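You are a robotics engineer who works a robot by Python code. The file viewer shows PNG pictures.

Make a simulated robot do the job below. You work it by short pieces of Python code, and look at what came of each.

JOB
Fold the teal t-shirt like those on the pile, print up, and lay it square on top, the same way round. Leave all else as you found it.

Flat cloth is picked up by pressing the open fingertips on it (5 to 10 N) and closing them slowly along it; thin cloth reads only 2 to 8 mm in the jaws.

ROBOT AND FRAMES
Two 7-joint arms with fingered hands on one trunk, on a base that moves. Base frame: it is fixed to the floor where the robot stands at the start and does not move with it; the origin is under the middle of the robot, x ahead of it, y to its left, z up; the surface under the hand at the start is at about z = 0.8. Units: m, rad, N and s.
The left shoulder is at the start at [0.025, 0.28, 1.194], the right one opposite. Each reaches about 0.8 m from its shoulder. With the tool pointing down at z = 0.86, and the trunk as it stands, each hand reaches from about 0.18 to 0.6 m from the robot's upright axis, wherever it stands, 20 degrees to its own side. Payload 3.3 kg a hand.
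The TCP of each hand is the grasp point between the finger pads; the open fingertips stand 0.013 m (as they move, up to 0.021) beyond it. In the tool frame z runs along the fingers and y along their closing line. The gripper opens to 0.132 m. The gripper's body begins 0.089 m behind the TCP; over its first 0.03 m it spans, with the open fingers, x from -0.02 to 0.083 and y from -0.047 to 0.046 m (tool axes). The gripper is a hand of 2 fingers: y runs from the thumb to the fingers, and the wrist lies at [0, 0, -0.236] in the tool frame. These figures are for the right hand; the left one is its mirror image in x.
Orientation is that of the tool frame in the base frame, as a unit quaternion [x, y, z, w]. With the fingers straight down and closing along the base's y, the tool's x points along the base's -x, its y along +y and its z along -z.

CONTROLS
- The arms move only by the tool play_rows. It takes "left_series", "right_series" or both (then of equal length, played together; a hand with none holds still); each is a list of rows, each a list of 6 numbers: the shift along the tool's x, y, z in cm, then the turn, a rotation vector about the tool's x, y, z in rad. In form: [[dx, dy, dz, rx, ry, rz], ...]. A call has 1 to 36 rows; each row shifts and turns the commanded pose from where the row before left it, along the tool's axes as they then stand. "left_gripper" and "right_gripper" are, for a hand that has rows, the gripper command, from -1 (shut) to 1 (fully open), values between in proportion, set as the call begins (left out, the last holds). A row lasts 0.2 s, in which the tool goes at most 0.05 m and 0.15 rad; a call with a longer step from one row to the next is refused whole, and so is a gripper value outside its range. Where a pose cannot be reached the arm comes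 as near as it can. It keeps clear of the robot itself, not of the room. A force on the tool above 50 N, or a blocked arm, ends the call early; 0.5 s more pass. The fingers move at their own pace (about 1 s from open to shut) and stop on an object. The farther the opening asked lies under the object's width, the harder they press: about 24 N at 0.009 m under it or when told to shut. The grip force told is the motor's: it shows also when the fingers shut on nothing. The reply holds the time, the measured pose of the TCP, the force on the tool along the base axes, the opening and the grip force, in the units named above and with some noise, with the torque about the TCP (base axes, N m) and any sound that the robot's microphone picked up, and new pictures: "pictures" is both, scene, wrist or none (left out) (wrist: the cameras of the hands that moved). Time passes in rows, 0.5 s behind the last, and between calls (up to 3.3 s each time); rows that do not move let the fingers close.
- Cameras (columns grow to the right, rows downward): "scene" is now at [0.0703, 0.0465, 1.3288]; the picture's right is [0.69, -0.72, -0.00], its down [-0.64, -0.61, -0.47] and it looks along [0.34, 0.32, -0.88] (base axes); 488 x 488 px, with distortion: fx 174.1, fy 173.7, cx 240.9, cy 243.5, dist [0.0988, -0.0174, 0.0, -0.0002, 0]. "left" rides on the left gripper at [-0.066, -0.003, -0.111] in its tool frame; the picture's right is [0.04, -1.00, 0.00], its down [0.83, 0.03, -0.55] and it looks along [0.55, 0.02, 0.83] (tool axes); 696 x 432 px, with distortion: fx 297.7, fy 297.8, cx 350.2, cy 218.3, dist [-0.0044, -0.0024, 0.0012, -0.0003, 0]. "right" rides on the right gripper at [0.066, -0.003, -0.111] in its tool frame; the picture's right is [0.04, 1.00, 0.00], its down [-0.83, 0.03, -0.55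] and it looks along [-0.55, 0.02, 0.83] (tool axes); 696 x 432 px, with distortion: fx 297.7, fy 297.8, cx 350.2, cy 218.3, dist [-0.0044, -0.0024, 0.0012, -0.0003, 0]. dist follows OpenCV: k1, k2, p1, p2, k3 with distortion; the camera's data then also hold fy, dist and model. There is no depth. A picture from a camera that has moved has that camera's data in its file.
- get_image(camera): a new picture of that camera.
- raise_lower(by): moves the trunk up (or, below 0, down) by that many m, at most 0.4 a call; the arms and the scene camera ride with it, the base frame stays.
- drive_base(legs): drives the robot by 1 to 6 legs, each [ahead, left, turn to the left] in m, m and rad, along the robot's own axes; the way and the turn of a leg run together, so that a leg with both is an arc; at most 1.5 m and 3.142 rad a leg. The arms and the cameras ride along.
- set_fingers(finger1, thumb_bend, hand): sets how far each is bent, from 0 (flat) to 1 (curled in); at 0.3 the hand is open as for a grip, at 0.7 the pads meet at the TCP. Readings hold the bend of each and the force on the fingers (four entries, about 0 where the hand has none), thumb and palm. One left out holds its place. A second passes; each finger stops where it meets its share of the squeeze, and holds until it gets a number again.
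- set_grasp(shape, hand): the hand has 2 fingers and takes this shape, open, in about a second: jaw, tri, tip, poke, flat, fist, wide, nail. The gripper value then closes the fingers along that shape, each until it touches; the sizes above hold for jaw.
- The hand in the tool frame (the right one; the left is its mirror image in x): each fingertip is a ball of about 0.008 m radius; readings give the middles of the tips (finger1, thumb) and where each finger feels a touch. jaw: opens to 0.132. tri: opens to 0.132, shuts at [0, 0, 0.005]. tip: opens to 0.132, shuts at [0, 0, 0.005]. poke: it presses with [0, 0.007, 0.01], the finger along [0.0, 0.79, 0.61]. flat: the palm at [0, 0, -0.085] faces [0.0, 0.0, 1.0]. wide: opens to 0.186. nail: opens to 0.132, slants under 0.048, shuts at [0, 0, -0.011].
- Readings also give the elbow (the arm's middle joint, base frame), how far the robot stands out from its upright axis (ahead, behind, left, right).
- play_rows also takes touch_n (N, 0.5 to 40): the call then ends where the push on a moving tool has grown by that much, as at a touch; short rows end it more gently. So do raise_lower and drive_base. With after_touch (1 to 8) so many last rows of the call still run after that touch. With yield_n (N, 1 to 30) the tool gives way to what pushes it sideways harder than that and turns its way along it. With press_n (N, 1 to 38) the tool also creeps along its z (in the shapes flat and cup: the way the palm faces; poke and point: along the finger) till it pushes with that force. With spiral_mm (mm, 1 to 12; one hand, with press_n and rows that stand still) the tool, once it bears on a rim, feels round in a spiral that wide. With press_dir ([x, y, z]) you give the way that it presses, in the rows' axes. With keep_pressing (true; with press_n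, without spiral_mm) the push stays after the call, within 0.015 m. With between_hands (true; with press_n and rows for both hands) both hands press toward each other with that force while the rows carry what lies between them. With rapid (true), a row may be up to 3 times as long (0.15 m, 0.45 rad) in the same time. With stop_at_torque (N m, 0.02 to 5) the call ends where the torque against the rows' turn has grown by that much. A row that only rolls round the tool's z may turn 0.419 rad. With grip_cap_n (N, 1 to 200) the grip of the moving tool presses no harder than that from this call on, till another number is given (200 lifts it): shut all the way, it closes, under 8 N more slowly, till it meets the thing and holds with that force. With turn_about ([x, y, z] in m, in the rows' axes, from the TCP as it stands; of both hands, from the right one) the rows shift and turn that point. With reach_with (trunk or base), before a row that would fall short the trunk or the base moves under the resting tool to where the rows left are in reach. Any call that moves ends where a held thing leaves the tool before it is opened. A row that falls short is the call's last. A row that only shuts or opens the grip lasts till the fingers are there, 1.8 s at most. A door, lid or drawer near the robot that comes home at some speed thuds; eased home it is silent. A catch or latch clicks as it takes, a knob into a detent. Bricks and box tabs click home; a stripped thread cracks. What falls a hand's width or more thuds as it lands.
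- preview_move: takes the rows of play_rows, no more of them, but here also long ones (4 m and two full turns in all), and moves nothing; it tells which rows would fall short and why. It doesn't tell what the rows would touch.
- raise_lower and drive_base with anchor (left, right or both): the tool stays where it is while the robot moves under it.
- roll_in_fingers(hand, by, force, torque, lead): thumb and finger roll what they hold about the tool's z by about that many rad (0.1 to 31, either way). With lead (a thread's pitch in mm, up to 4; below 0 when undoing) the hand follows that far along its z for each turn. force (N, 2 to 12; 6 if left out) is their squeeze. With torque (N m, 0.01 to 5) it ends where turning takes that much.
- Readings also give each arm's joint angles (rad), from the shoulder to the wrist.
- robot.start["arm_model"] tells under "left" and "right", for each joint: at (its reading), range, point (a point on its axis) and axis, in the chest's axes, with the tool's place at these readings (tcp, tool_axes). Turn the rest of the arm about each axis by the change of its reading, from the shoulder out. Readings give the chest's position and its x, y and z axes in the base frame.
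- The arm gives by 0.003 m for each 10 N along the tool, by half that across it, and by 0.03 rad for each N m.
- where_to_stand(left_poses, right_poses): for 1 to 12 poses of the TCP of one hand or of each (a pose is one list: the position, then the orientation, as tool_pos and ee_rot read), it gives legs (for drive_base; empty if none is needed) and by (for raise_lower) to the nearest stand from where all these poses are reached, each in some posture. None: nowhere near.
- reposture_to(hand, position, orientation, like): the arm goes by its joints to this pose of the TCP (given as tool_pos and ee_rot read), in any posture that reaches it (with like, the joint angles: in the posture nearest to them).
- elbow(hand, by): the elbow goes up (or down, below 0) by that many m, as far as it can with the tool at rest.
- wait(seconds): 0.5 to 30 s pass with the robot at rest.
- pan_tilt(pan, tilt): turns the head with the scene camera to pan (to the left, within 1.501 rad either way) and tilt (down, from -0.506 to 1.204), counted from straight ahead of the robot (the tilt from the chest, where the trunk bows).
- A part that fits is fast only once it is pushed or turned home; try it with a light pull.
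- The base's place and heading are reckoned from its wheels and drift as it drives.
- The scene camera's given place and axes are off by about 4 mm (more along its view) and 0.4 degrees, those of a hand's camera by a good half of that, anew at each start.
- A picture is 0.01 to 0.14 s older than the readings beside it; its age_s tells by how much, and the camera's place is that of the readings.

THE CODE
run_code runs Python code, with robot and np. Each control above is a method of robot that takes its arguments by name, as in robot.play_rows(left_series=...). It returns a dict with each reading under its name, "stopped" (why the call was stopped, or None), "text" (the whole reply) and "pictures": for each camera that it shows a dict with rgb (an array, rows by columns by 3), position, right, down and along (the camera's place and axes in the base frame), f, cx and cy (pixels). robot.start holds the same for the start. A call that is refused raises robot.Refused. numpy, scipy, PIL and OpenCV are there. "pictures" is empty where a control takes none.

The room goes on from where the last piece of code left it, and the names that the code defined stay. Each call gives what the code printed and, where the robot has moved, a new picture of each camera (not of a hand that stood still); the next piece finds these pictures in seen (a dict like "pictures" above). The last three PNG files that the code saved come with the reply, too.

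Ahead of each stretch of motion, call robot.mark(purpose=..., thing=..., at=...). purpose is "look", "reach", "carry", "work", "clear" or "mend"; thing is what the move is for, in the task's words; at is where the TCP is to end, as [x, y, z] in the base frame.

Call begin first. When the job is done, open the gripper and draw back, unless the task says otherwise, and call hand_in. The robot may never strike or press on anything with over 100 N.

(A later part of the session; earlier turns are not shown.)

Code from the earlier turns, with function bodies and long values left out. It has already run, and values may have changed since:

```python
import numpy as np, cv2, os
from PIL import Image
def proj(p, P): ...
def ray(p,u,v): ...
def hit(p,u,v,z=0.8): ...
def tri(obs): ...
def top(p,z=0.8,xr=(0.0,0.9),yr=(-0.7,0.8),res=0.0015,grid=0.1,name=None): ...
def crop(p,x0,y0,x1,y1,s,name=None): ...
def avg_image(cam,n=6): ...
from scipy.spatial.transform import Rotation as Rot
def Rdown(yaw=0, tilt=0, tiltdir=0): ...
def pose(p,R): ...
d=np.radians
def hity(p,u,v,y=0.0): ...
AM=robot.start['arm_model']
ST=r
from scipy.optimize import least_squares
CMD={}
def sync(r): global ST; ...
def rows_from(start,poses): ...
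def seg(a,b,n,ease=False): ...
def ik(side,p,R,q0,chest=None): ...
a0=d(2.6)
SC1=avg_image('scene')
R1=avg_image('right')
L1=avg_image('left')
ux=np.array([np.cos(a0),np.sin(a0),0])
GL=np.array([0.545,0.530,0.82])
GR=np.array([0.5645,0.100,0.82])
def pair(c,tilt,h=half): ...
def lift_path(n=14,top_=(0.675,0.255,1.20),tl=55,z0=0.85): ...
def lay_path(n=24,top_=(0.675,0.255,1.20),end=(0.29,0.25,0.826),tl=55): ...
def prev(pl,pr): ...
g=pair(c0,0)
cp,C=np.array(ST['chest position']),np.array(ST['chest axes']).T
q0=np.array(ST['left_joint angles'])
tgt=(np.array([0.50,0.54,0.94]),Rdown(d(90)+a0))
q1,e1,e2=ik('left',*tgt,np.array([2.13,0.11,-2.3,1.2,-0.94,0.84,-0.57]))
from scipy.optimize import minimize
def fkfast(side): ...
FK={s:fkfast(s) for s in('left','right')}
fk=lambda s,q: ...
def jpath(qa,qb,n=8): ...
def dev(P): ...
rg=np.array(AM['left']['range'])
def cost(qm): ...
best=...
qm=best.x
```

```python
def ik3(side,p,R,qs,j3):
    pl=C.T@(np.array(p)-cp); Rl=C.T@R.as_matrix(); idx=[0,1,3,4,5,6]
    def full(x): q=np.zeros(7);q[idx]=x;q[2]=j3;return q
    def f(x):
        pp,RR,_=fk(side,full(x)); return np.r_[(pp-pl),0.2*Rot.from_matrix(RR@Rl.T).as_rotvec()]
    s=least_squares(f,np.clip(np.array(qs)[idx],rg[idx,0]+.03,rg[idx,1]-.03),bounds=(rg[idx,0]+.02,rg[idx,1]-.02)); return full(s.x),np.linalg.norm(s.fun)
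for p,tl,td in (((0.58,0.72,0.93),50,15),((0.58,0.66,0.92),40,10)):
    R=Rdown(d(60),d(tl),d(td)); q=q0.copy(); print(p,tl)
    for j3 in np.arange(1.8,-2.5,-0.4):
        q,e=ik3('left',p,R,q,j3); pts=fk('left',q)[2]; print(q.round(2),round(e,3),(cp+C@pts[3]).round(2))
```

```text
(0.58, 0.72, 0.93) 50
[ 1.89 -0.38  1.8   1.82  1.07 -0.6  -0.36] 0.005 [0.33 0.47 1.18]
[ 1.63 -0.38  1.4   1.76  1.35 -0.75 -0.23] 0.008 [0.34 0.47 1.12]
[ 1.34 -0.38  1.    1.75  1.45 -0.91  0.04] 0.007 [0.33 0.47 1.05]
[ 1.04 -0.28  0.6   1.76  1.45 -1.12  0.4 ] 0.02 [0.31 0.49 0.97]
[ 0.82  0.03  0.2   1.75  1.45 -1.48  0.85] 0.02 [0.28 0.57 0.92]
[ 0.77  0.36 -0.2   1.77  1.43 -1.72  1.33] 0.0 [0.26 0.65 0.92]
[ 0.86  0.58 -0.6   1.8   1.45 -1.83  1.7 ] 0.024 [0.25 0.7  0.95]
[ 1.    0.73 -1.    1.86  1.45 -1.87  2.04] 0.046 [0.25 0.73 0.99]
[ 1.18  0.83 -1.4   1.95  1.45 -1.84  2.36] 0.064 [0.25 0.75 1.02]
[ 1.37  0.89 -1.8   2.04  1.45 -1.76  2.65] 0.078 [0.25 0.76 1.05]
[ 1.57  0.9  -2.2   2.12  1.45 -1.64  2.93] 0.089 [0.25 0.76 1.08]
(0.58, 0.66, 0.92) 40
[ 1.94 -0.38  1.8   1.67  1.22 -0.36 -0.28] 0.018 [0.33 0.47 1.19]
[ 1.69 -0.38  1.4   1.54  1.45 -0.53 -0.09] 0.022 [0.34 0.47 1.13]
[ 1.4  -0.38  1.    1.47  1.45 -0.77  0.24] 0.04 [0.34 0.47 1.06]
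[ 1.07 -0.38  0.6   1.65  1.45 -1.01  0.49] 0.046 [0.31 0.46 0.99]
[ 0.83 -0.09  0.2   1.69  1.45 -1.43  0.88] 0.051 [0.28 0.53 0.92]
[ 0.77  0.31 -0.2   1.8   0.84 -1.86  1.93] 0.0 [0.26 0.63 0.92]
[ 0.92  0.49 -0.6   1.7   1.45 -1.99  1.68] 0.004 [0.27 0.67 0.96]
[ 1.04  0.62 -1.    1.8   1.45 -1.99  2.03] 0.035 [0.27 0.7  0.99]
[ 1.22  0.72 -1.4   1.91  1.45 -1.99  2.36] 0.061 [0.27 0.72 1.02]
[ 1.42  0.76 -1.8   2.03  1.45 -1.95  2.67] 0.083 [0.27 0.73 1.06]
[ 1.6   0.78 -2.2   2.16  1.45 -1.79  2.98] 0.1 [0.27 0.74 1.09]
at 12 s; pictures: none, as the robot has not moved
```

```python
rng=np.random.default_rng(0); res=[]
for i in range(6000):
    qm=np.array([rng.uniform(0.5,1.6),rng.uniform(-0.2,0.8),rng.uniform(-0.8,0.8),rng.uniform(0.3,2.2),rng.uniform(-0.8,0.8),rng.uniform(-1.9,0.3),rng.uniform(-1.4,-0.5)])
    p=cp+C@fk('left',qm)[0]
    if p[2]<0.9 or p[2]>1.3 or p[0]+0.24*p[1]>0.8 or p[1]<0.35: continue
    res.append((cost(qm),qm))
res.sort(key=lambda a:a[0])
outs=[]
for c_,qm in res[:3]:
    s=minimize(cost,qm,method='Nelder-Mead',options=dict(maxfev=900)); print(round(c_,2),s.fun.round(2),s.x.round(2)); outs.append(s)
qm=min(outs,key=lambda s:s.fun).x
for qa,qb in((q0,qm),(qm,q1)):
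    P=jpath(qa,qb); print('dev',dev(P))
    for p in P: print(p[0].round(2),p[1][:,2].round(2),p[2].round(2))
```

```text
9.35 2.58 [ 0.82  0.75  0.68  1.6  -3.53 -2.61  3.05]
9.75 5.68 [ 0.53  1.1   0.3   1.89 -1.1  -2.21 -0.79]
10.02 3.55 [ 1.84  0.5   0.91  1.1  -3.81 -2.36  5.09]
dev 0.14427206430209746
[0.4  0.68 0.91] [ 0. -0. -1.] [0.3  0.5  1.28]
[0.39 0.93 0.94] [ 0.09  0.64 -0.76] [0.32 0.54 1.24]
[0.33 1.08 1.12] [ 0.05  1.   -0.08] [0.34 0.58 1.19]
[0.35 1.05 1.3 ] [0.31 0.79 0.52] [0.34 0.62 1.14]
[0.46 0.95 1.31] [0.78 0.43 0.46] [0.33 0.65 1.1 ]
[0.5  0.92 1.17] [ 0.9   0.42 -0.08] [0.31 0.68 1.05]
[0.43 0.99 1.07] [ 0.58  0.76 -0.3 ] [0.28 0.71 1.02]
[0.36 1.04 1.12] [0.4  0.91 0.1 ] [0.24 0.74 0.99]
[0.4  0.98 1.19] [0.71 0.54 0.45] [0.2  0.76 0.98]
dev 0.12477603737097974
[0.4  0.98 1.19] [0.71 0.54 0.45] [0.2  0.76 0.98]
[0.49 0.94 1.14] [0.76 0.64 0.14] [0.24 0.74 1.  ]
[0.55 0.87 1.09] [ 0.76  0.63 -0.18] [0.28 0.72 1.04]
[0.57 0.77 1.04] [ 0.69  0.56 -0.46] [0.3  0.7  1.07]
[0.57 0.68 1.  ] [ 0.57  0.45 -0.69] [0.32 0.67 1.11]
[0.55 0.6  0.96] [ 0.42  0.34 -0.84] [0.32 0.65 1.15]
[0.53 0.55 0.93] [ 0.27  0.22 -0.94] [0.32 0.64 1.19]
[0.51 0.53 0.92] [ 0.13  0.11 -0.99] [0.31 0.62 1.23]
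[0.5  0.54 0.94] [-0.  0. -1.] [0.29 0.61 1.27]
at 12 s; pictures: none, as the robot has not moved
```

```python
for p,tl,td in (((0.63,0.56,0.93),25,0),((0.64,0.56,0.94),32,0),((0.62,0.62,0.92),25,8)):
    R=Rdown(d(-60),d(tl),d(td)); q,_,_=ik('left',p,R,q0); print(p,tl,q.round(2))
    for j3 in np.arange(2.4,-2.5,-0.6):
        q,e=ik3('left',p,R,q,j3); pts=fk('left',q)[2]; print(q.round(2),round(e,3),(cp+C@pts[3]).round(2))
# wall position from the foot of its boards
print([hit(SC1,*uv,0.805).round(3) for uv in ((88,211),(135,207))])
```

```text
(0.63, 0.56, 0.93) 25 [ 2.11 -0.36  2.21  1.18  1.01  0.26 -1.96]
[ 2.18 -0.31  2.4   1.23  0.85  0.34 -2.08] 0.0 [0.31 0.48 1.24]
[ 1.93 -0.38  1.8   1.01  1.3   0.04 -1.72] 0.004 [0.33 0.47 1.19]
[ 1.69 -0.38  1.2   0.81  1.45 -0.39 -1.41] 0.023 [0.34 0.47 1.14]
[ 1.7  -0.18  0.6   0.26  1.45 -0.96 -0.95] 0.021 [0.35 0.52 1.16]
[ 1.5  -0.14 -0.    0.49  1.45 -1.53 -0.83] 0.019 [0.35 0.51 1.1 ]
[ 1.28  0.07 -0.6   0.96  1.45 -1.99 -0.53] 0.013 [0.34 0.56 1.03]
[ 1.2   0.32 -1.2   1.5   1.45 -1.99  0.07] 0.08 [0.32 0.62 1.  ]
[ 1.43  0.5  -1.8   1.87  1.45 -1.99  0.64] 0.128 [0.32 0.67 1.05]
[ 1.71  0.51 -2.4   2.14  1.45 -1.81  1.2 ] 0.166 [0.32 0.68 1.11]
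(0.64, 0.56, 0.94) 32 [ 2.19 -0.38  2.35  1.35  0.83  0.15 -2.11]
[ 2.21 -0.36  2.4   1.36  0.78  0.17 -2.13] 0.0 [0.3  0.47 1.25]
[ 1.94 -0.38  1.8   1.05  1.26 -0.05 -1.77] 0.015 [0.33 0.47 1.19]
[ 1.7  -0.38  1.2   0.88  1.45 -0.46 -1.47] 0.018 [0.34 0.47 1.14]
[ 1.61 -0.23  0.6   0.51  1.45 -0.96 -1.05] 0.03 [0.35 0.5  1.13]
[ 1.4  -0.14 -0.    0.73  1.45 -1.52 -0.85] 0.025 [0.35 0.51 1.07]
[ 1.21  0.13 -0.6   1.17  1.45 -1.99 -0.48] 0.006 [0.33 0.58 1.01]
[ 1.23  0.33 -1.2   1.53  1.45 -1.99  0.09] 0.07 [0.32 0.62 1.01]
[ 1.46  0.48 -1.8   1.84  1.45 -1.99  0.65] 0.118 [0.32 0.66 1.06]
[ 1.71  0.51 -2.4   2.11  1.45 -1.75  1.23] 0.154 [0.32 0.68 1.11]
(0.62, 0.62, 0.92) 25 [ 2.08 -0.3   2.14  1.23  1.    0.22 -2.08]
[ 2.18 -0.23  2.4   1.29  0.77  0.33 -2.24] 0.0 [0.31 0.5  1.24]
[ 1.92 -0.35  1.8   1.14  1.24  0.03 -1.9 ] 0.0 [0.33 0.48 1.19]
[ 1.64 -0.38  1.2   1.04  1.45 -0.38 -1.64] 0.018 [0.34 0.47 1.13]
[ 1.68 -0.08  0.6   0.26  1.45 -0.94 -1.06] 0.025 [0.35 0.55 1.15]
[ 1.47 -0.04 -0.    0.51  1.45 -1.52 -0.93] 0.023 [0.35 0.54 1.09]
[ 1.24  0.18 -0.6   1.01  1.45 -1.99 -0.6 ] 0.015 [0.33 0.59 1.02]
[ 1.18  0.44 -1.2   1.53  1.45 -1.99  0.01] 0.08 [0.31 0.65 1.  ]
[ 1.42  0.61 -1.8   1.88  1.45 -1.99  0.55] 0.125 [0.3  0.69 1.05]
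[ 1.71  0.62 -2.4   2.14  1.45 -1.83  1.08] 0.161 [0.3  0.7  1.11]
[array([0.692, 0.881, 0.805]), array([0.729, 0.723, 0.805])]
at 12 s; pictures: none, as the robot has not moved
```

```python
def plan(K,seed):
    sub=4
    def unpack(x): return [q0]+list(x.reshape(K,7))+[q1]
    def f(x):
        Q=unpack(x); r=[]; prevp=None
        for a,b in zip(Q[:-1],Q[1:]):
            P=jpath(a,b,sub)
            for i in range(sub):
                r+=list(P[i+1][0]-P[i][0])+list(0.1*(P[i+1][1][:,2]-P[i][1][:,2]))
            lo=min(P[0][0][2],P[-1][0][2])
            for p in P[1:]: r+=[5*max(0,0.9-p[0][2]),5*max(0,lo-0.02-p[0][2]),5*max(0,0.93-p[2][2]),5*max(0,p[0][0]+0.24*p[0][1]-0.80)]
            r+=list(0.02*(b-a))+[3*max(0,dev(P)-0.12)]
        return np.array(r)
    x0=[]
    for k in range(1,K+1):
        t=k/(K+1); x0.append(q0+(seed-q0)*t*2 if t<=0.5 else seed+(q1-seed)*(t-0.5)*2)
    lb=np.tile(rg[:,0]+0.08,K); ub=np.tile(rg[:,1]-0.08,K)
    s=least_squares(f,np.clip(np.ravel(x0),lb+1e-3,ub-1e-3),bounds=(lb,ub),max_nfev=60)
    return unpack(s.x),s.cost
PL={}
for K in (1,2,3):
    Q,c_=plan(K,np.array([0.9,0.2,-0.2,1.5,0,-1.2,-1.0])); PL[K]=Q; print('K',K,round(c_,3))
    for a,b in zip(Q[:-1],Q[1:]):
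        P=jpath(a,b,4); print(' ',b.round(2),'dev',round(dev(P),2),[tuple(map(float,p[0].round(2))) for p in P[1:]],P[-1][1][:,2].round(2),P[-1][2].round(2))
```

```text
K 1 0.373
  [ 0.23  0.82  0.83  1.72 -1.16 -1.83 -1.04] dev 0.18 [(0.3, 1.0, 0.89), (0.26, 1.14, 1.09), (0.37, 1.08, 1.07), (0.26, 1.06, 0.93)] [-0.08  0.84 -0.54] [0.1  0.77 0.93]
  [ 2.31  0.26 -2.42  1.36 -1.09  0.77 -0.56] dev 0.2 [(0.6, 0.78, 0.93), (0.64, 0.44, 0.96), (0.55, 0.37, 0.9), (0.5, 0.54, 0.94)] [-0.  0. -1.] [0.29 0.61 1.27]
K 2 0.051
  [ 1.18  0.05  1.2   1.2   1.39 -1.89 -1.21] dev 0.09 [(0.51, 0.75, 0.89), (0.58, 0.79, 0.9), (0.62, 0.77, 0.91), (0.61, 0.71, 0.9)] [ 0.88 -0.4  -0.25] [0.32 0.59 1.  ]
  [ 1.27  0.15 -1.17  1.06 -1.39 -1.84 -0.88] dev 0.06 [(0.63, 0.67, 0.95), (0.65, 0.63, 0.97), (0.65, 0.59, 0.95), (0.64, 0.58, 0.92)] [ 0.66  0.72 -0.22] [0.33 0.57 1.02]
  [ 2.31  0.26 -2.42  1.36 -1.09  0.77 -0.56] dev 0.09 [(0.68, 0.52, 0.91), (0.66, 0.5, 0.9), (0.6, 0.51, 0.9), (0.5, 0.54, 0.94)] [-0.  0. -1.] [0.29 0.61 1.27]
K 3 0.037
  [ 1.23  0.02  1.23  1.27  1.39 -1.79 -1.29] dev 0.08 [(0.5, 0.75, 0.89), (0.58, 0.79, 0.9), (0.62, 0.77, 0.91), (0.61, 0.71, 0.91)] [ 0.9  -0.33 -0.27] [0.33 0.58 1.01]
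  [ 1.08  0.19 -0.46  1.22 -1.39 -1.9  -1.05] dev 0.06 [(0.63, 0.71, 0.95), (0.64, 0.68, 0.96), (0.63, 0.65, 0.94), (0.62, 0.63, 0.9)] [ 0.53  0.63 -0.57] [0.31 0.6  0.98]
  [ 1.73  0.57 -1.44  1.13 -1.39 -0.11 -0.8 ] dev 0.06 [(0.66, 0.59, 0.91), (0.67, 0.56, 0.91), (0.65, 0.56, 0.9), (0.61, 0.58, 0.9)] [ 0.39 -0.1  -0.92] [0.31 0.69 1.14]
  [ 2.31  0.26 -2.42  1.36 -1.09  0.77 -0.56] dev 0.05 [(0.59, 0.53, 0.91), (0.57, 0.51, 0.92), (0.54, 0.52, 0.92), (0.5, 0.54, 0.94)] [-0.  0. -1.] [0.29 0.61 1.27]
at 12 s; pictures: none, as the robot has not moved
```

```python
def plan(K,x0):
    sub=4
    def unpack(x): return [q0]+list(x.reshape(K,7))+[q1]
    def f(x):
        Q=unpack(x); r=[]
        for a,b in zip(Q[:-1],Q[1:]):
            P=jpath(a,b,sub)
            for i in range(sub):
                r+=list(P[i+1][0]-P[i][0])+list(0.1*(P[i+1][1][:,2]-P[i][1][:,2]))
            lo=min(P[0][0][2],P[-1][0][2])
            for p in P[1:]:
                flat=np.hypot(*p[1][:2,2])
                r+=[5*max(0,0.91+0.06*flat-p[0][2]),5*max(0,lo-0.02-p[0][2]),5*max(0,0.95-p[2][2]),5*max(0,p[0][0]+0.24*p[0][1]-0.80)]
            r+=list(0.02*(b-a))+[3*max(0,dev(P)-0.12)]
        return np.array(r)
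    lb=np.tile(rg[:,0]+0.1,K); ub=np.tile(rg[:,1]-0.1,K)
    s=least_squares(f,np.clip(np.ravel(x0),lb+1e-3,ub-1e-3),bounds=(lb,ub),max_nfev=80)
    return unpack(s.x),s.cost
robot.mark(purpose="reach",thing="teal t-shirt, far fold line",at=[0.5645,0.10,0.86])
tr=(GR+[0,0,0.045],Rdown(d(90)+a0)); tl=(np.array([0.43,0.68,0.97]),CMD['left'][1])
pr=seg(CMD['right'],tr,14,True); pl=seg(CMD['left'],tl,14,True)
print(prev(pl,pr))
def play(pl=None,pr=None,**kw):
    if pl: kw['left_series']=rows_from(CMD['left'],pl)
    if pr: kw['right_series']=rows_from(CMD['right'],pr)
    r=robot.play_rows(**kw)
    global ST; ST=r
    for s,p in(('left',pl),('right',pr)):
        if p:
            if r['stopped'] or 'press_n' in kw or 'touch_n' in kw: CMD[s]=(np.array(r[s+'_tool_pos']),Rot.from_quat(r[s+'_ee_rot']))
            else: CMD[s]=(np.array(p[-1][0]),p[-1][1])
    show(r); return r
def show(r):
    print('t',r['time_s'],'stopped:',r['stopped'])
    for s in('left','right'):
        print(' ',s,r[s+'_tool_pos'],'err',(np.array(r[s+'_tool_pos'])-CMD[s][0]).round(4),round((CMD[s][1].inv()*Rot.from_quat(r[s+'_ee_rot'])).magnitude(),3),'F',r[s+'_contact_force'],'w',r[s+'_gripper_width'],'g',r[s+'_grasp_force'],r[s+'_fingertips'],r[s+'_joint angles'])
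    ex=[l for l in r['text'].split('\n') if not l.startswith(('left_','right_','time_s','trunk','robot x','stands','chest','head','stops so'))]
    if ex: print(ex)
gv=lambda w: 2*w/0.132-1
r=play(pl,pr,left_gripper=gv(0.048),right_gripper=gv(0.048))
cp,C=np.array(ST['chest position']),np.array(ST['chest axes']).T
q0=np.array(ST['left_joint angles']); q1,e1,e2=ik('left',np.array([0.53,0.535,0.93]),Rdown(d(90)+a0),q1); print(e1,e2)
Q,c_=plan(2,PL[2][1:-1])
for a,b in zip(Q[:-1],Q[1:]):
    P=jpath(a,b,4); print(' ',b.round(2),'dev',round(dev(P),2),[tuple(map(float,p[0].round(2))) for p in P[1:]],P[-1][1][:,2].round(2),P[-1][2].round(2))
```

```text
every row is in reach
left fingertips at the last pose, as now bent (base frame): [[0.427, 0.752, 0.967], [0.432, 0.603, 0.967]]
right fingertips at the last pose, as now bent (base frame): [[0.489, 0.095, 0.86], [0.637, 0.102, 0.86]]
t 15.8 stopped: None
  left [0.4304, 0.6785, 0.9738] err [ 0.0004 -0.0015  0.0038] 0.0 F [-0.2, -0.1, 0.8] w 0.0476 g 0.1 [[0.0001, 0.032, 0.0049], [-0.0003, -0.0321, 0.0046]] [2.407, -0.197, 2.128, 1.632, 1.154, 0.737, -1.375]
  right [0.5619, 0.0986, 0.8651] err [-0.0026 -0.0014  0.0001] 0.005 F [-0.2, -0.1, 0.0] w 0.0478 g 0.0 [[0.0004, 0.0321, 0.0047], [0.0005, -0.0332, 0.005]] [2.002, 0.003, -2.342, 0.956, -1.117, 0.737, -0.599]
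["left joints allow a turn about the tool's z of: [1.745, -4.538]", "right joints allow a turn about the tool's z of: [3.84, -2.618]"]
1.2835569572430446e-05 9.52646585239996e-05
  [ 1.19 -0.03  0.99  1.4   1.37 -1.91 -1.11] dev 0.12 [(0.52, 0.75, 0.94), (0.58, 0.81, 0.95), (0.62, 0.79, 0.97), (0.62, 0.69, 0.96)] [ 0.9  -0.36 -0.25] [0.33 0.57 1.  ]
  [ 1.46 -0.07 -0.82  0.76 -1.37 -1.75 -0.87] dev 0.05 [(0.66, 0.61, 1.0), (0.67, 0.54, 1.02), (0.67, 0.5, 1.0), (0.66, 0.51, 0.97)] [ 0.6   0.63 -0.49] [0.35 0.51 1.08]
  [ 2.23  0.16 -2.5   1.16 -1.04  0.85 -0.62] dev 0.1 [(0.7, 0.44, 0.98), (0.69, 0.41, 0.96), (0.63, 0.46, 0.93), (0.53, 0.53, 0.93)] [ 0. -0. -1.] [0.31 0.58 1.26]
at 16 s; pictures: scene, right, left
```

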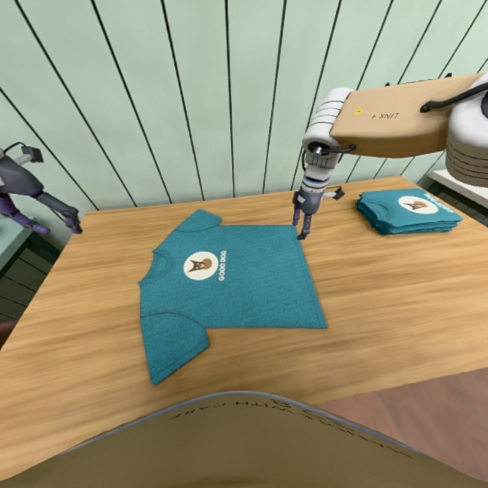

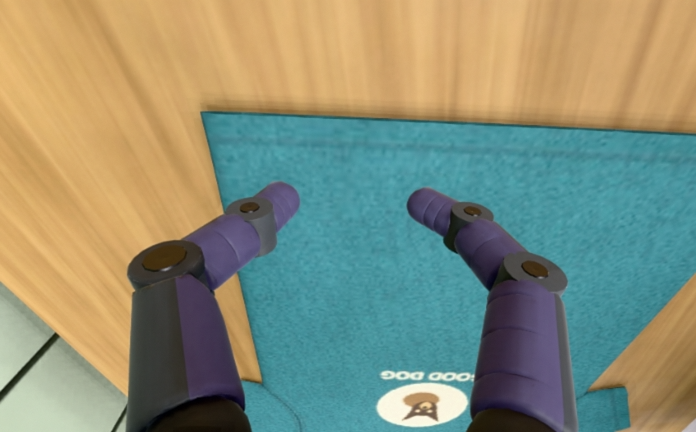

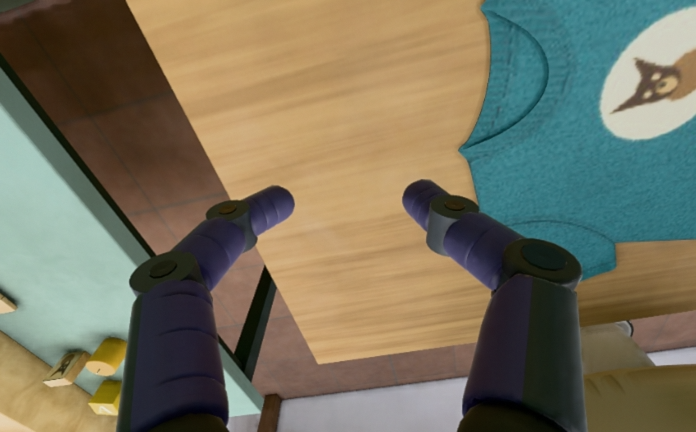

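```python
robot.mark(purpose="reach",thing="teal t-shirt, far shoulder",at=[0.53,0.535,0.93])
for qq in Q[1:]:
    p,R,_=fk('left',qq); p=cp+C@p; R=Rot.from_matrix(C@R)
    try:
        r=robot.reposture_to(hand='left',position=list(map(float,p)),orientation=list(map(float,R.as_quat())),like=list(map(float,qq)))
    except robot.Refused as e:
        print('refused',e); break
    ST=r; CMD['left']=(p,R); show(r)
    if r['stopped'] or np.abs(np.array(r['left_joint angles'])-qq).max()>1.0: print('differs',qq.round(2)); break
```

```text
t 19.5 stopped: None
  left [0.6197, 0.6911, 0.9639] err [ 0.0001  0.0003 -0.0002] 0.005 F [-0.1, 0.1, -0.8] w 0.0476 g 0.1 [[0.0001, 0.032, 0.0049], [-0.0003, -0.0321, 0.0046]] [1.173, -0.049, 0.972, 1.459, 1.312, -1.923, -1.035]
  right [0.5622, 0.0987, 0.8651] err [-0.0023 -0.0013  0.0001] 0.005 F [-0.1, 0.7, 0.1] w 0.0478 g 0.0 [[0.0004, 0.0321, 0.0047], [0.0005, -0.0332, 0.005]] [2.005, 0.003, -2.342, 0.958, -1.119, 0.737, -0.599]
t 23.4 stopped: None
  left [0.6622, 0.5132, 0.9739] err [ 0.0007 -0.0003 -0.0003] 0.005 F [0.1, -0.5, -0.3] w 0.0476 g 0.1 [[0.0001, 0.032, 0.0049], [-0.0003, -0.0321, 0.0046]] [1.445, -0.089, -0.74, 0.77, -1.44, -1.82, -0.831]
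  right [0.5627, 0.0986, 0.8641] err [-0.0018 -0.0014 -0.0009] 0.005 F [0.1, 0.1, 0.7] w 0.0478 g 0.1 [[0.0004, 0.0321, 0.0047], [0.0005, -0.0332, 0.005]] [2.007, 0.005, -2.34, 0.96, -1.121, 0.737, -0.599]
t 27.3 stopped: None
  left [0.5297, 0.5347, 0.9299] err [-0.0003 -0.0003 -0.0001] 0.003 F [0.2, -0.5, 0.4] w 0.0476 g 0.1 [[0.0001, 0.032, 0.0049], [0.0, -0.0325, 0.0047]] [2.239, 0.169, -2.471, 1.176, -1.072, 0.838, -0.616]
  right [0.5628, 0.0985, 0.8646] err [-0.0017 -0.0015 -0.0004] 0.005 F [0.0, 0.6, 0.3] w 0.0478 g 0.1 [[0.0004, 0.0321, 0.0047], [0.0005, -0.0332, 0.005]] [2.007, 0.005, -2.342, 0.958, -1.121, 0.738, -0.6]
at 27 s; pictures: scene, left
```

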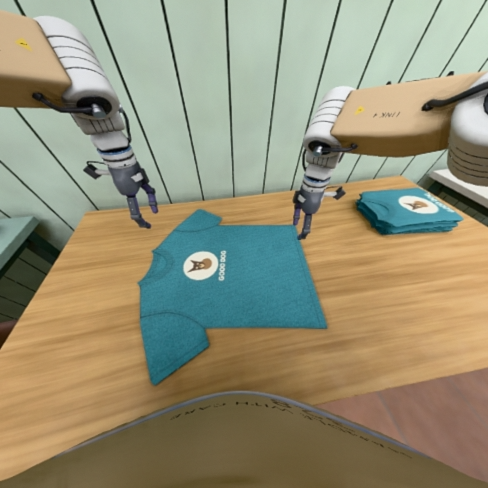

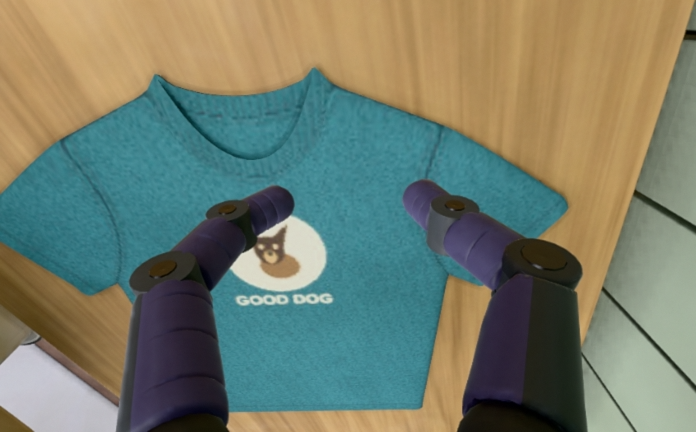

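```python
L2=avg_image('left',4); R2=avg_image('right',4); SC2=avg_image('scene',4)
def mk(im,pts,xr,yr,res):
    im=im.copy()
    for p in pts: cv2.circle(im,(int(round((yr[1]-p[1])/res)),int(round((xr[1]-p[0])/res))),max(2,int(0.008/res)),(255,0,0),1)
    return im
xr,yr,res=(0.15,0.8),(0.0,0.65),0.0007
tips=[G+s*0.032*ux for G in(GL,GR) for s in(-1,1)]
Image.fromarray(mk(top(L2,0.806,xr,yr,res,0.05),tips,xr,yr,res)).save('a.png')
Image.fromarray(mk(top(R2,0.806,xr,yr,res,0.05),tips,xr,yr,res)).save('b.png')
pp=lift_path(8,top_=(0.68,0.255,1.20))+lay_path(14,top_=(0.68,0.255,1.20),end=(0.30,0.25,0.826))
print(prev(seg(CMD['left'],g[0],3)+[p[0] for p in pp],seg(CMD['right'],g[1],3)+[p[1] for p in pp]))
print('collar pts',tri([(L2,158,75),(L1,491,152),(R1,644,245)]), hit(L2,316,68,0.807))
```

```text
every row is in reach
left fingertips at the last pose, as now bent (base frame): [[0.258, 0.463, 0.821], [0.323, 0.466, 0.821]]
right fingertips at the last pose, as now bent (base frame): [[0.277, 0.032, 0.821], [0.341, 0.035, 0.822]]
collar pts (array([0.38966864, 0.5696822 , 0.80527276]), [array([ 0.2, -1. ]), array([ 1.2, -0. ]), array([ 0.3, -0.4])]) [0.50451536 0.57416374 0.807     ]
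at 27 s; pictures: scene, a.png, b.png
```

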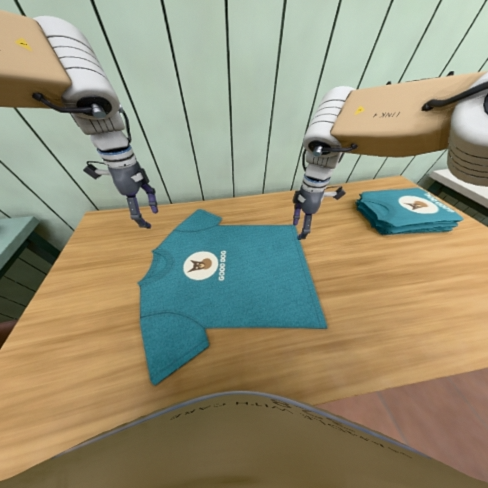

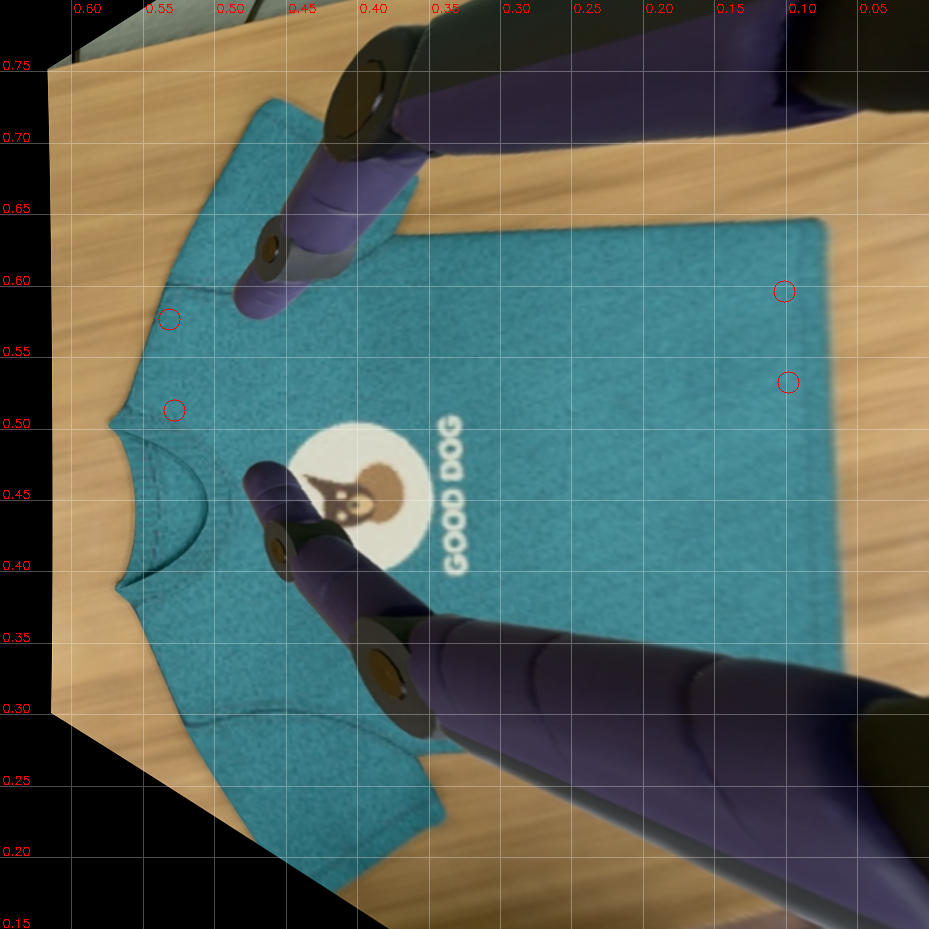

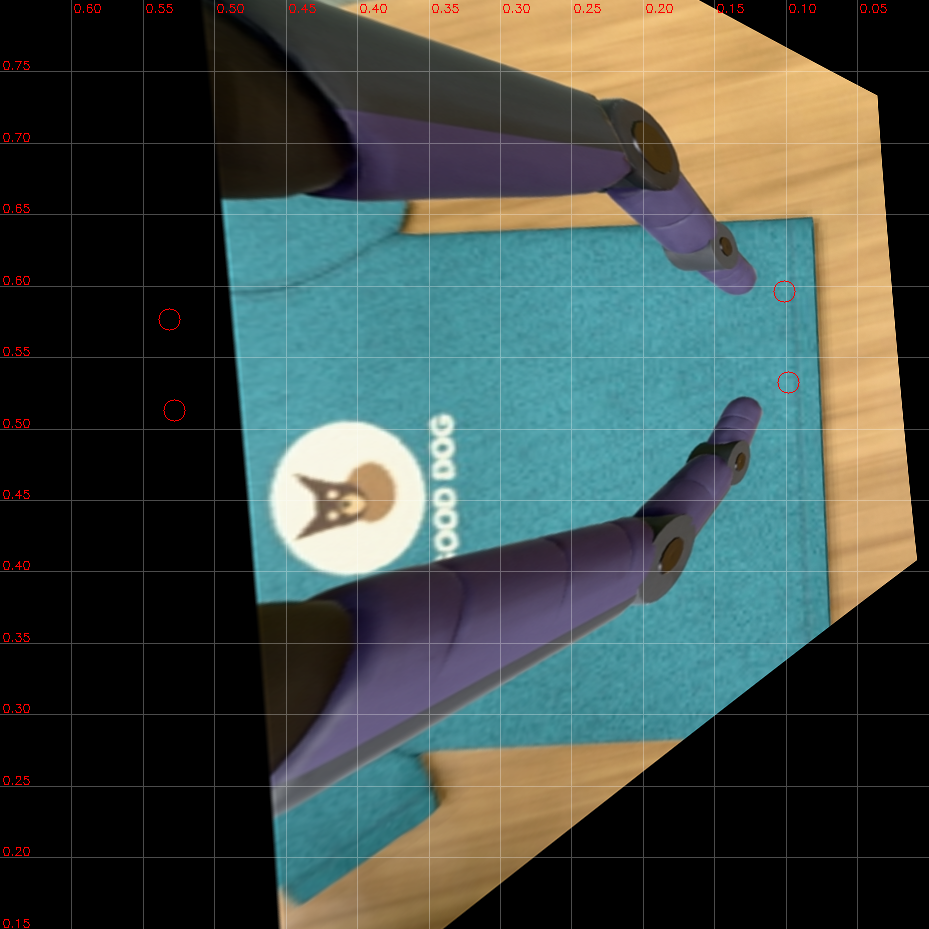

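```python
GL=np.array([0.543,0.527,0.826]); GR=np.array([0.5615,0.099,0.826]); Rg=Rdown(d(90)+a0)
robot.mark(purpose="reach",thing="teal t-shirt, far fold line",at=[0.543,0.527,0.816])
r=play(seg(CMD['left'],(GL,Rg),7,True),seg(CMD['right'],(GR,Rg),7,True))
hold=lambda s,n:[CMD[s]]*n
r=play(hold('left',7),hold('right',7),press_n=7,pictures='wrist')
print(r['left_finger forces'],r['right_finger forces'])
```

```text
t 29.2 stopped: None
  left [0.5417, 0.5264, 0.8256] err [-0.0013 -0.0006 -0.0004] 0.007 F [-0.6, -0.6, 1.0] w 0.0476 g 0.1 [[0.0001, 0.032, 0.0049], [0.0, -0.0325, 0.0047]] [1.922, 0.197, -2.251, 1.038, -1.166, 0.553, -0.705]
  right [0.5595, 0.0988, 0.8265] err [-0.002  -0.0002  0.0005] 0.005 F [0.6, 0.2, 0.8] w 0.0478 g 0.0 [[0.0004, 0.0321, 0.0047], [0.0005, -0.0332, 0.005]] [1.915, 0.035, -2.272, 0.965, -1.129, 0.616, -0.607]
["left joints allow a turn about the tool's z of: [2.443, -3.84]", "right joints allow a turn about the tool's z of: [3.84, -2.618]"]
t 30.7 stopped: None
  left [0.5431, 0.529, 0.8147] err [0. 0. 0.] 0.0 F [-0.9, 1.0, 6.2] w 0.0484 g 0.0 [[0.0001, 0.032, 0.0049], [0.0, -0.0325, 0.0047]] [1.894, 0.194, -2.255, 1.023, -1.148, 0.543, -0.705]
  right [0.5595, 0.0975, 0.8153] err [0. 0. 0.] 0.0 F [-0.1, -0.6, 7.3] w 0.0487 g 0.1 [[0.0004, 0.0321, 0.0047], [0.0005, -0.0332, 0.005]] [1.885, 0.028, -2.281, 0.944, -1.112, 0.607, -0.607]
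["left joints allow a turn about the tool's z of: [2.443, -3.84]", "right joints allow a turn about the tool's z of: [3.84, -2.618]"]
[0.0, 0.0, 0.0, 0.0, 0.0, 0.1] [0.0, 0.1, 0.1, 0.0, 0.1, 0.1]
at 31 s; pictures: scene, right, left
```

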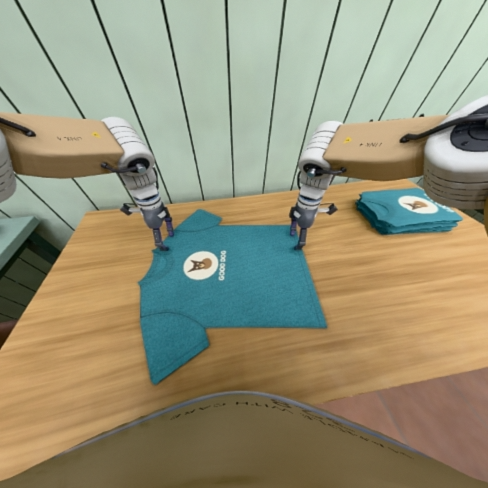

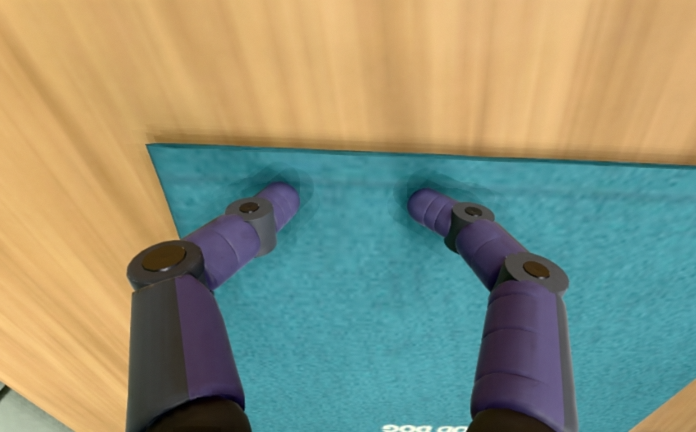

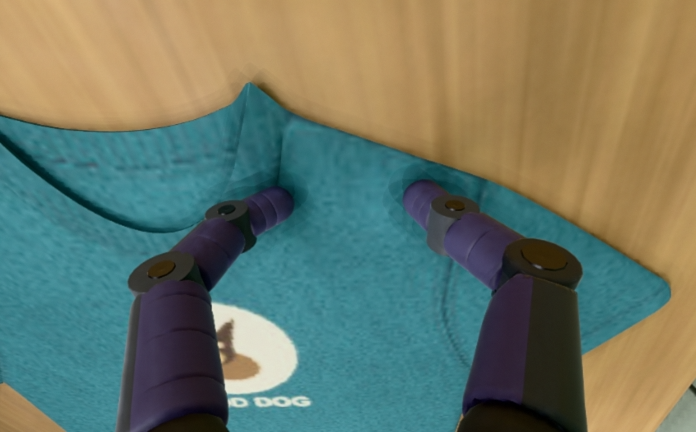

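```python
robot.mark(purpose="work",thing="teal t-shirt, pinch far fold line",at=[0.543,0.529,0.815])
r=play(hold('left',10),hold('right',10),press_n=7,left_gripper=-1,right_gripper=-1,grip_cap_n=7.5)
print(r['left_finger forces'],r['right_finger forces'])
```

```text
t 33.2 stopped: None
  left [0.5426, 0.5252, 0.8157] err [0. 0. 0.] 0.0 F [1.9, 0.0, 7.6] w 0.018 g 1.7 [[-0.0004, 0.0295, 0.0044], [0.0003, -0.0048, 0.0043]] [1.895, 0.194, -2.253, 1.025, -1.147, 0.539, -0.703]
  right [0.5614, 0.0975, 0.8159] err [0. 0. 0.] 0.0 F [1.4, 1.1, 7.4] w 0.0175 g 2.7 [[0.0001, 0.0297, 0.0042], [-0.0003, -0.0027, 0.0041]] [1.885, 0.031, -2.278, 0.948, -1.112, 0.604, -0.606]
["left joints allow a turn about the tool's z of: [2.443, -3.84]", "right joints allow a turn about the tool's z of: [3.84, -2.618]"]
[0.0, 0.1, 0.0, 0.0, 0.0, 0.1] [0.0, 0.0, 0.0, 0.1, 0.0, 0.1]
at 33 s; pictures: scene, right, left
```

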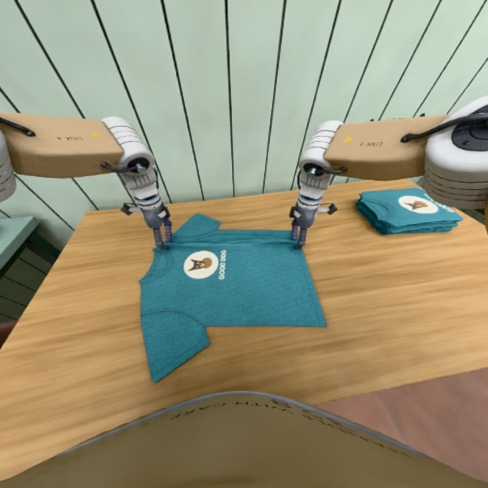

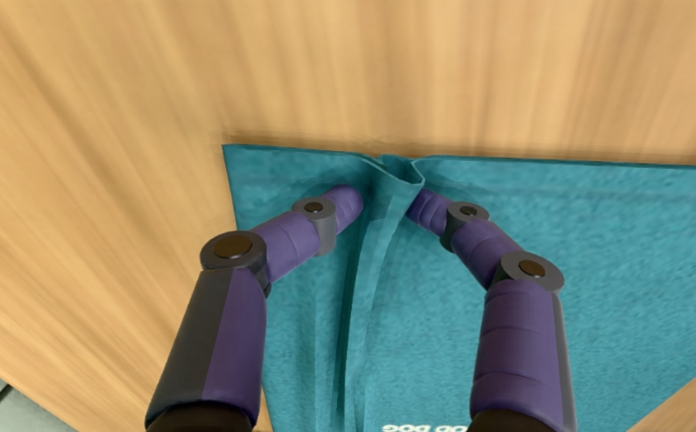

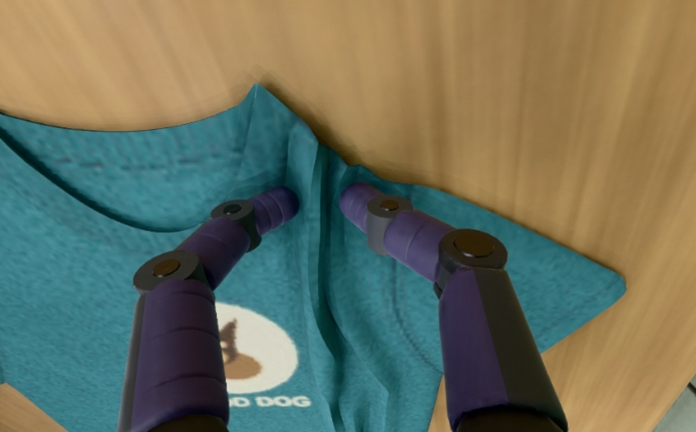

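```python
r=play(hold('left',6),hold('right',6),press_n=6,left_gripper=-1,right_gripper=-1,grip_cap_n=200,pictures='both')
print(r['left_finger forces'],r['right_finger forces'])
crop(r['pictures']['right'],250,110,470,280,5,'a.png'); crop(r['pictures']['left'],220,100,440,270,5,'b.png')
```

```text
t 35.3 stopped: None
  left [0.542, 0.5266, 0.8134] err [0. 0. 0.] 0.0 F [-1.3, 0.4, 6.5] w 0.0094 g 23.8 [[0.0004, 0.0212, 0.0026], [0.0003, 0.0036, 0.0015]] [1.89, 0.192, -2.255, 1.019, -1.147, 0.543, -0.703]
  right [0.5603, 0.0975, 0.8132] err [0. 0. 0.] 0.0 F [-0.2, -0.6, 7.4] w 0.0085 g 24.3 [[0.0008, 0.0204, 0.003], [0.0003, 0.0039, 0.0022]] [1.881, 0.028, -2.283, 0.942, -1.112, 0.607, -0.609]
["left joints allow a turn about the tool's z of: [2.443, -4.014]", "right joints allow a turn about the tool's z of: [3.84, -2.618]"]
[0.0, 0.0, 0.0, 0.0, 0.0, 0.1] [0.1, 0.0, 0.0, 0.1, 0.1, 0.0]
at 35 s; pictures: scene, right, left, a.png, b.png
```

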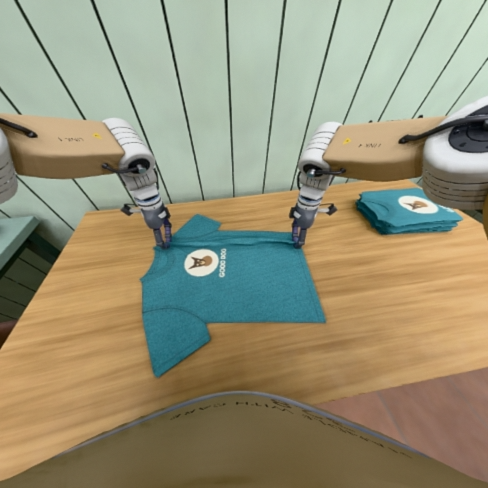

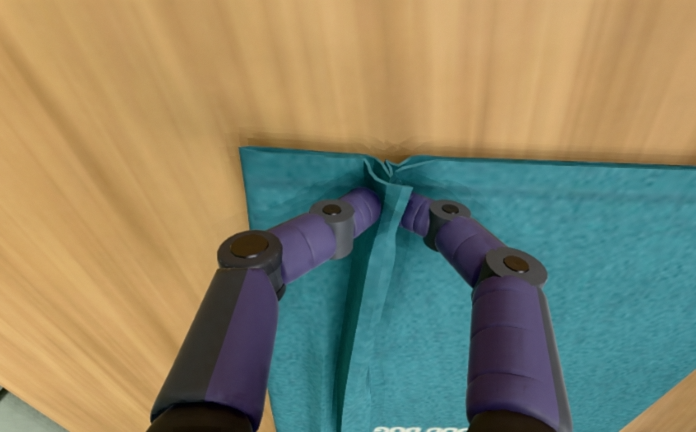

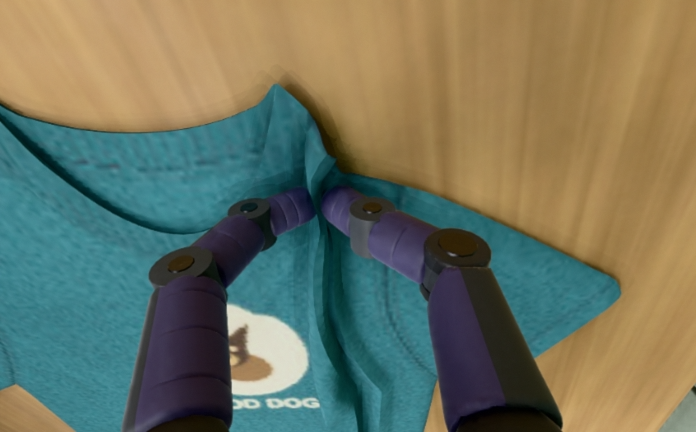

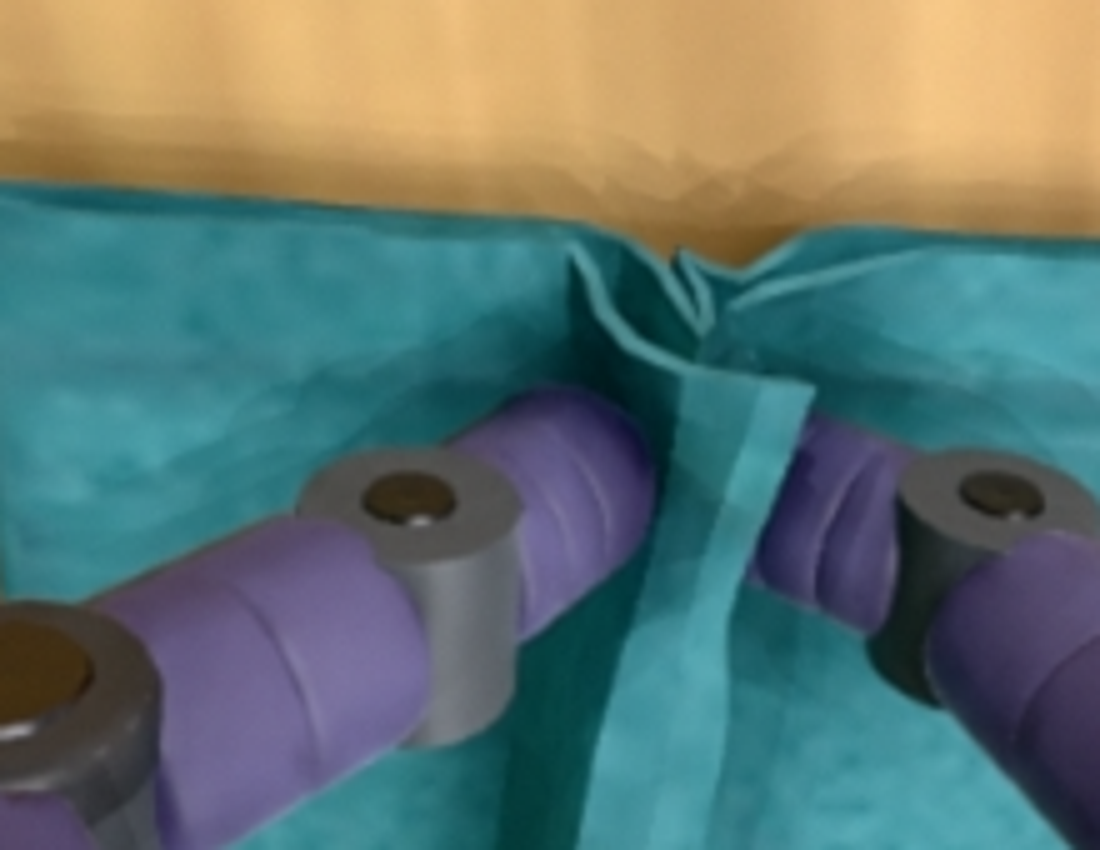

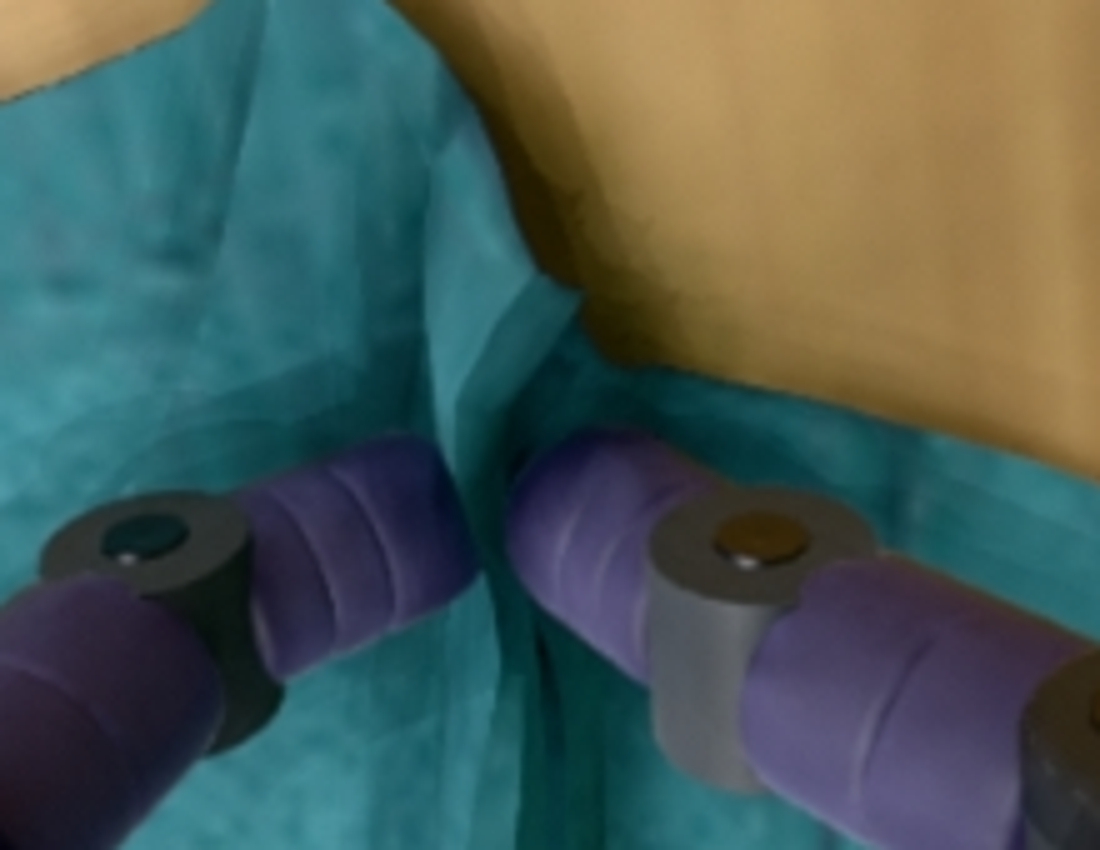

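```python
c0=(CMD['left'][0]+CMD['right'][0])/2; dv=CMD['left'][0]-CMD['right'][0]; half=np.linalg.norm(dv)/2; print(c0,half)
robot.mark(purpose="work",thing="teal t-shirt, lift by the fold line to turn it over",at=[0.67,0.47,1.20])
tl,tr=pair(c0+[0.002,0,0.07],0,half)
r=play(seg(CMD['left'],tl,7,True),seg(CMD['right'],tr,7,True),pictures='both')
crop(r['pictures']['right'],200,60,520,300,3,'a.png'); crop(r['pictures']['scene'],110,170,370,400,4,'b.png')
```

```text
[0.55115 0.31205 0.8133 ] 0.2147450465086447
t 37.3 stopped: None
  left [0.5426, 0.5266, 0.8812] err [-0.0008  0.     -0.0021] 0.004 F [-0.2, 0.6, 0.2] w 0.0086 g 24.0 [[-0.0004, 0.0202, 0.0039], [0.0003, 0.0036, 0.0015]] [2.033, 0.173, -2.264, 1.011, -1.255, 0.658, -0.759]
  right [0.563, 0.0978, 0.8822] err [ 0.0001  0.0003 -0.0011] 0.004 F [-0.3, 0.5, 0.1] w 0.0079 g 23.8 [[0.0003, 0.0198, 0.0042], [0.0003, 0.0039, 0.0022]] [2.023, 0.0, -2.307, 0.915, -1.203, 0.75, -0.667]
["left joints allow a turn about the tool's z of: [2.443, -3.84]", "right joints allow a turn about the tool's z of: [3.84, -2.618]"]
at 37 s; pictures: scene, right, left, a.png, b.png
```

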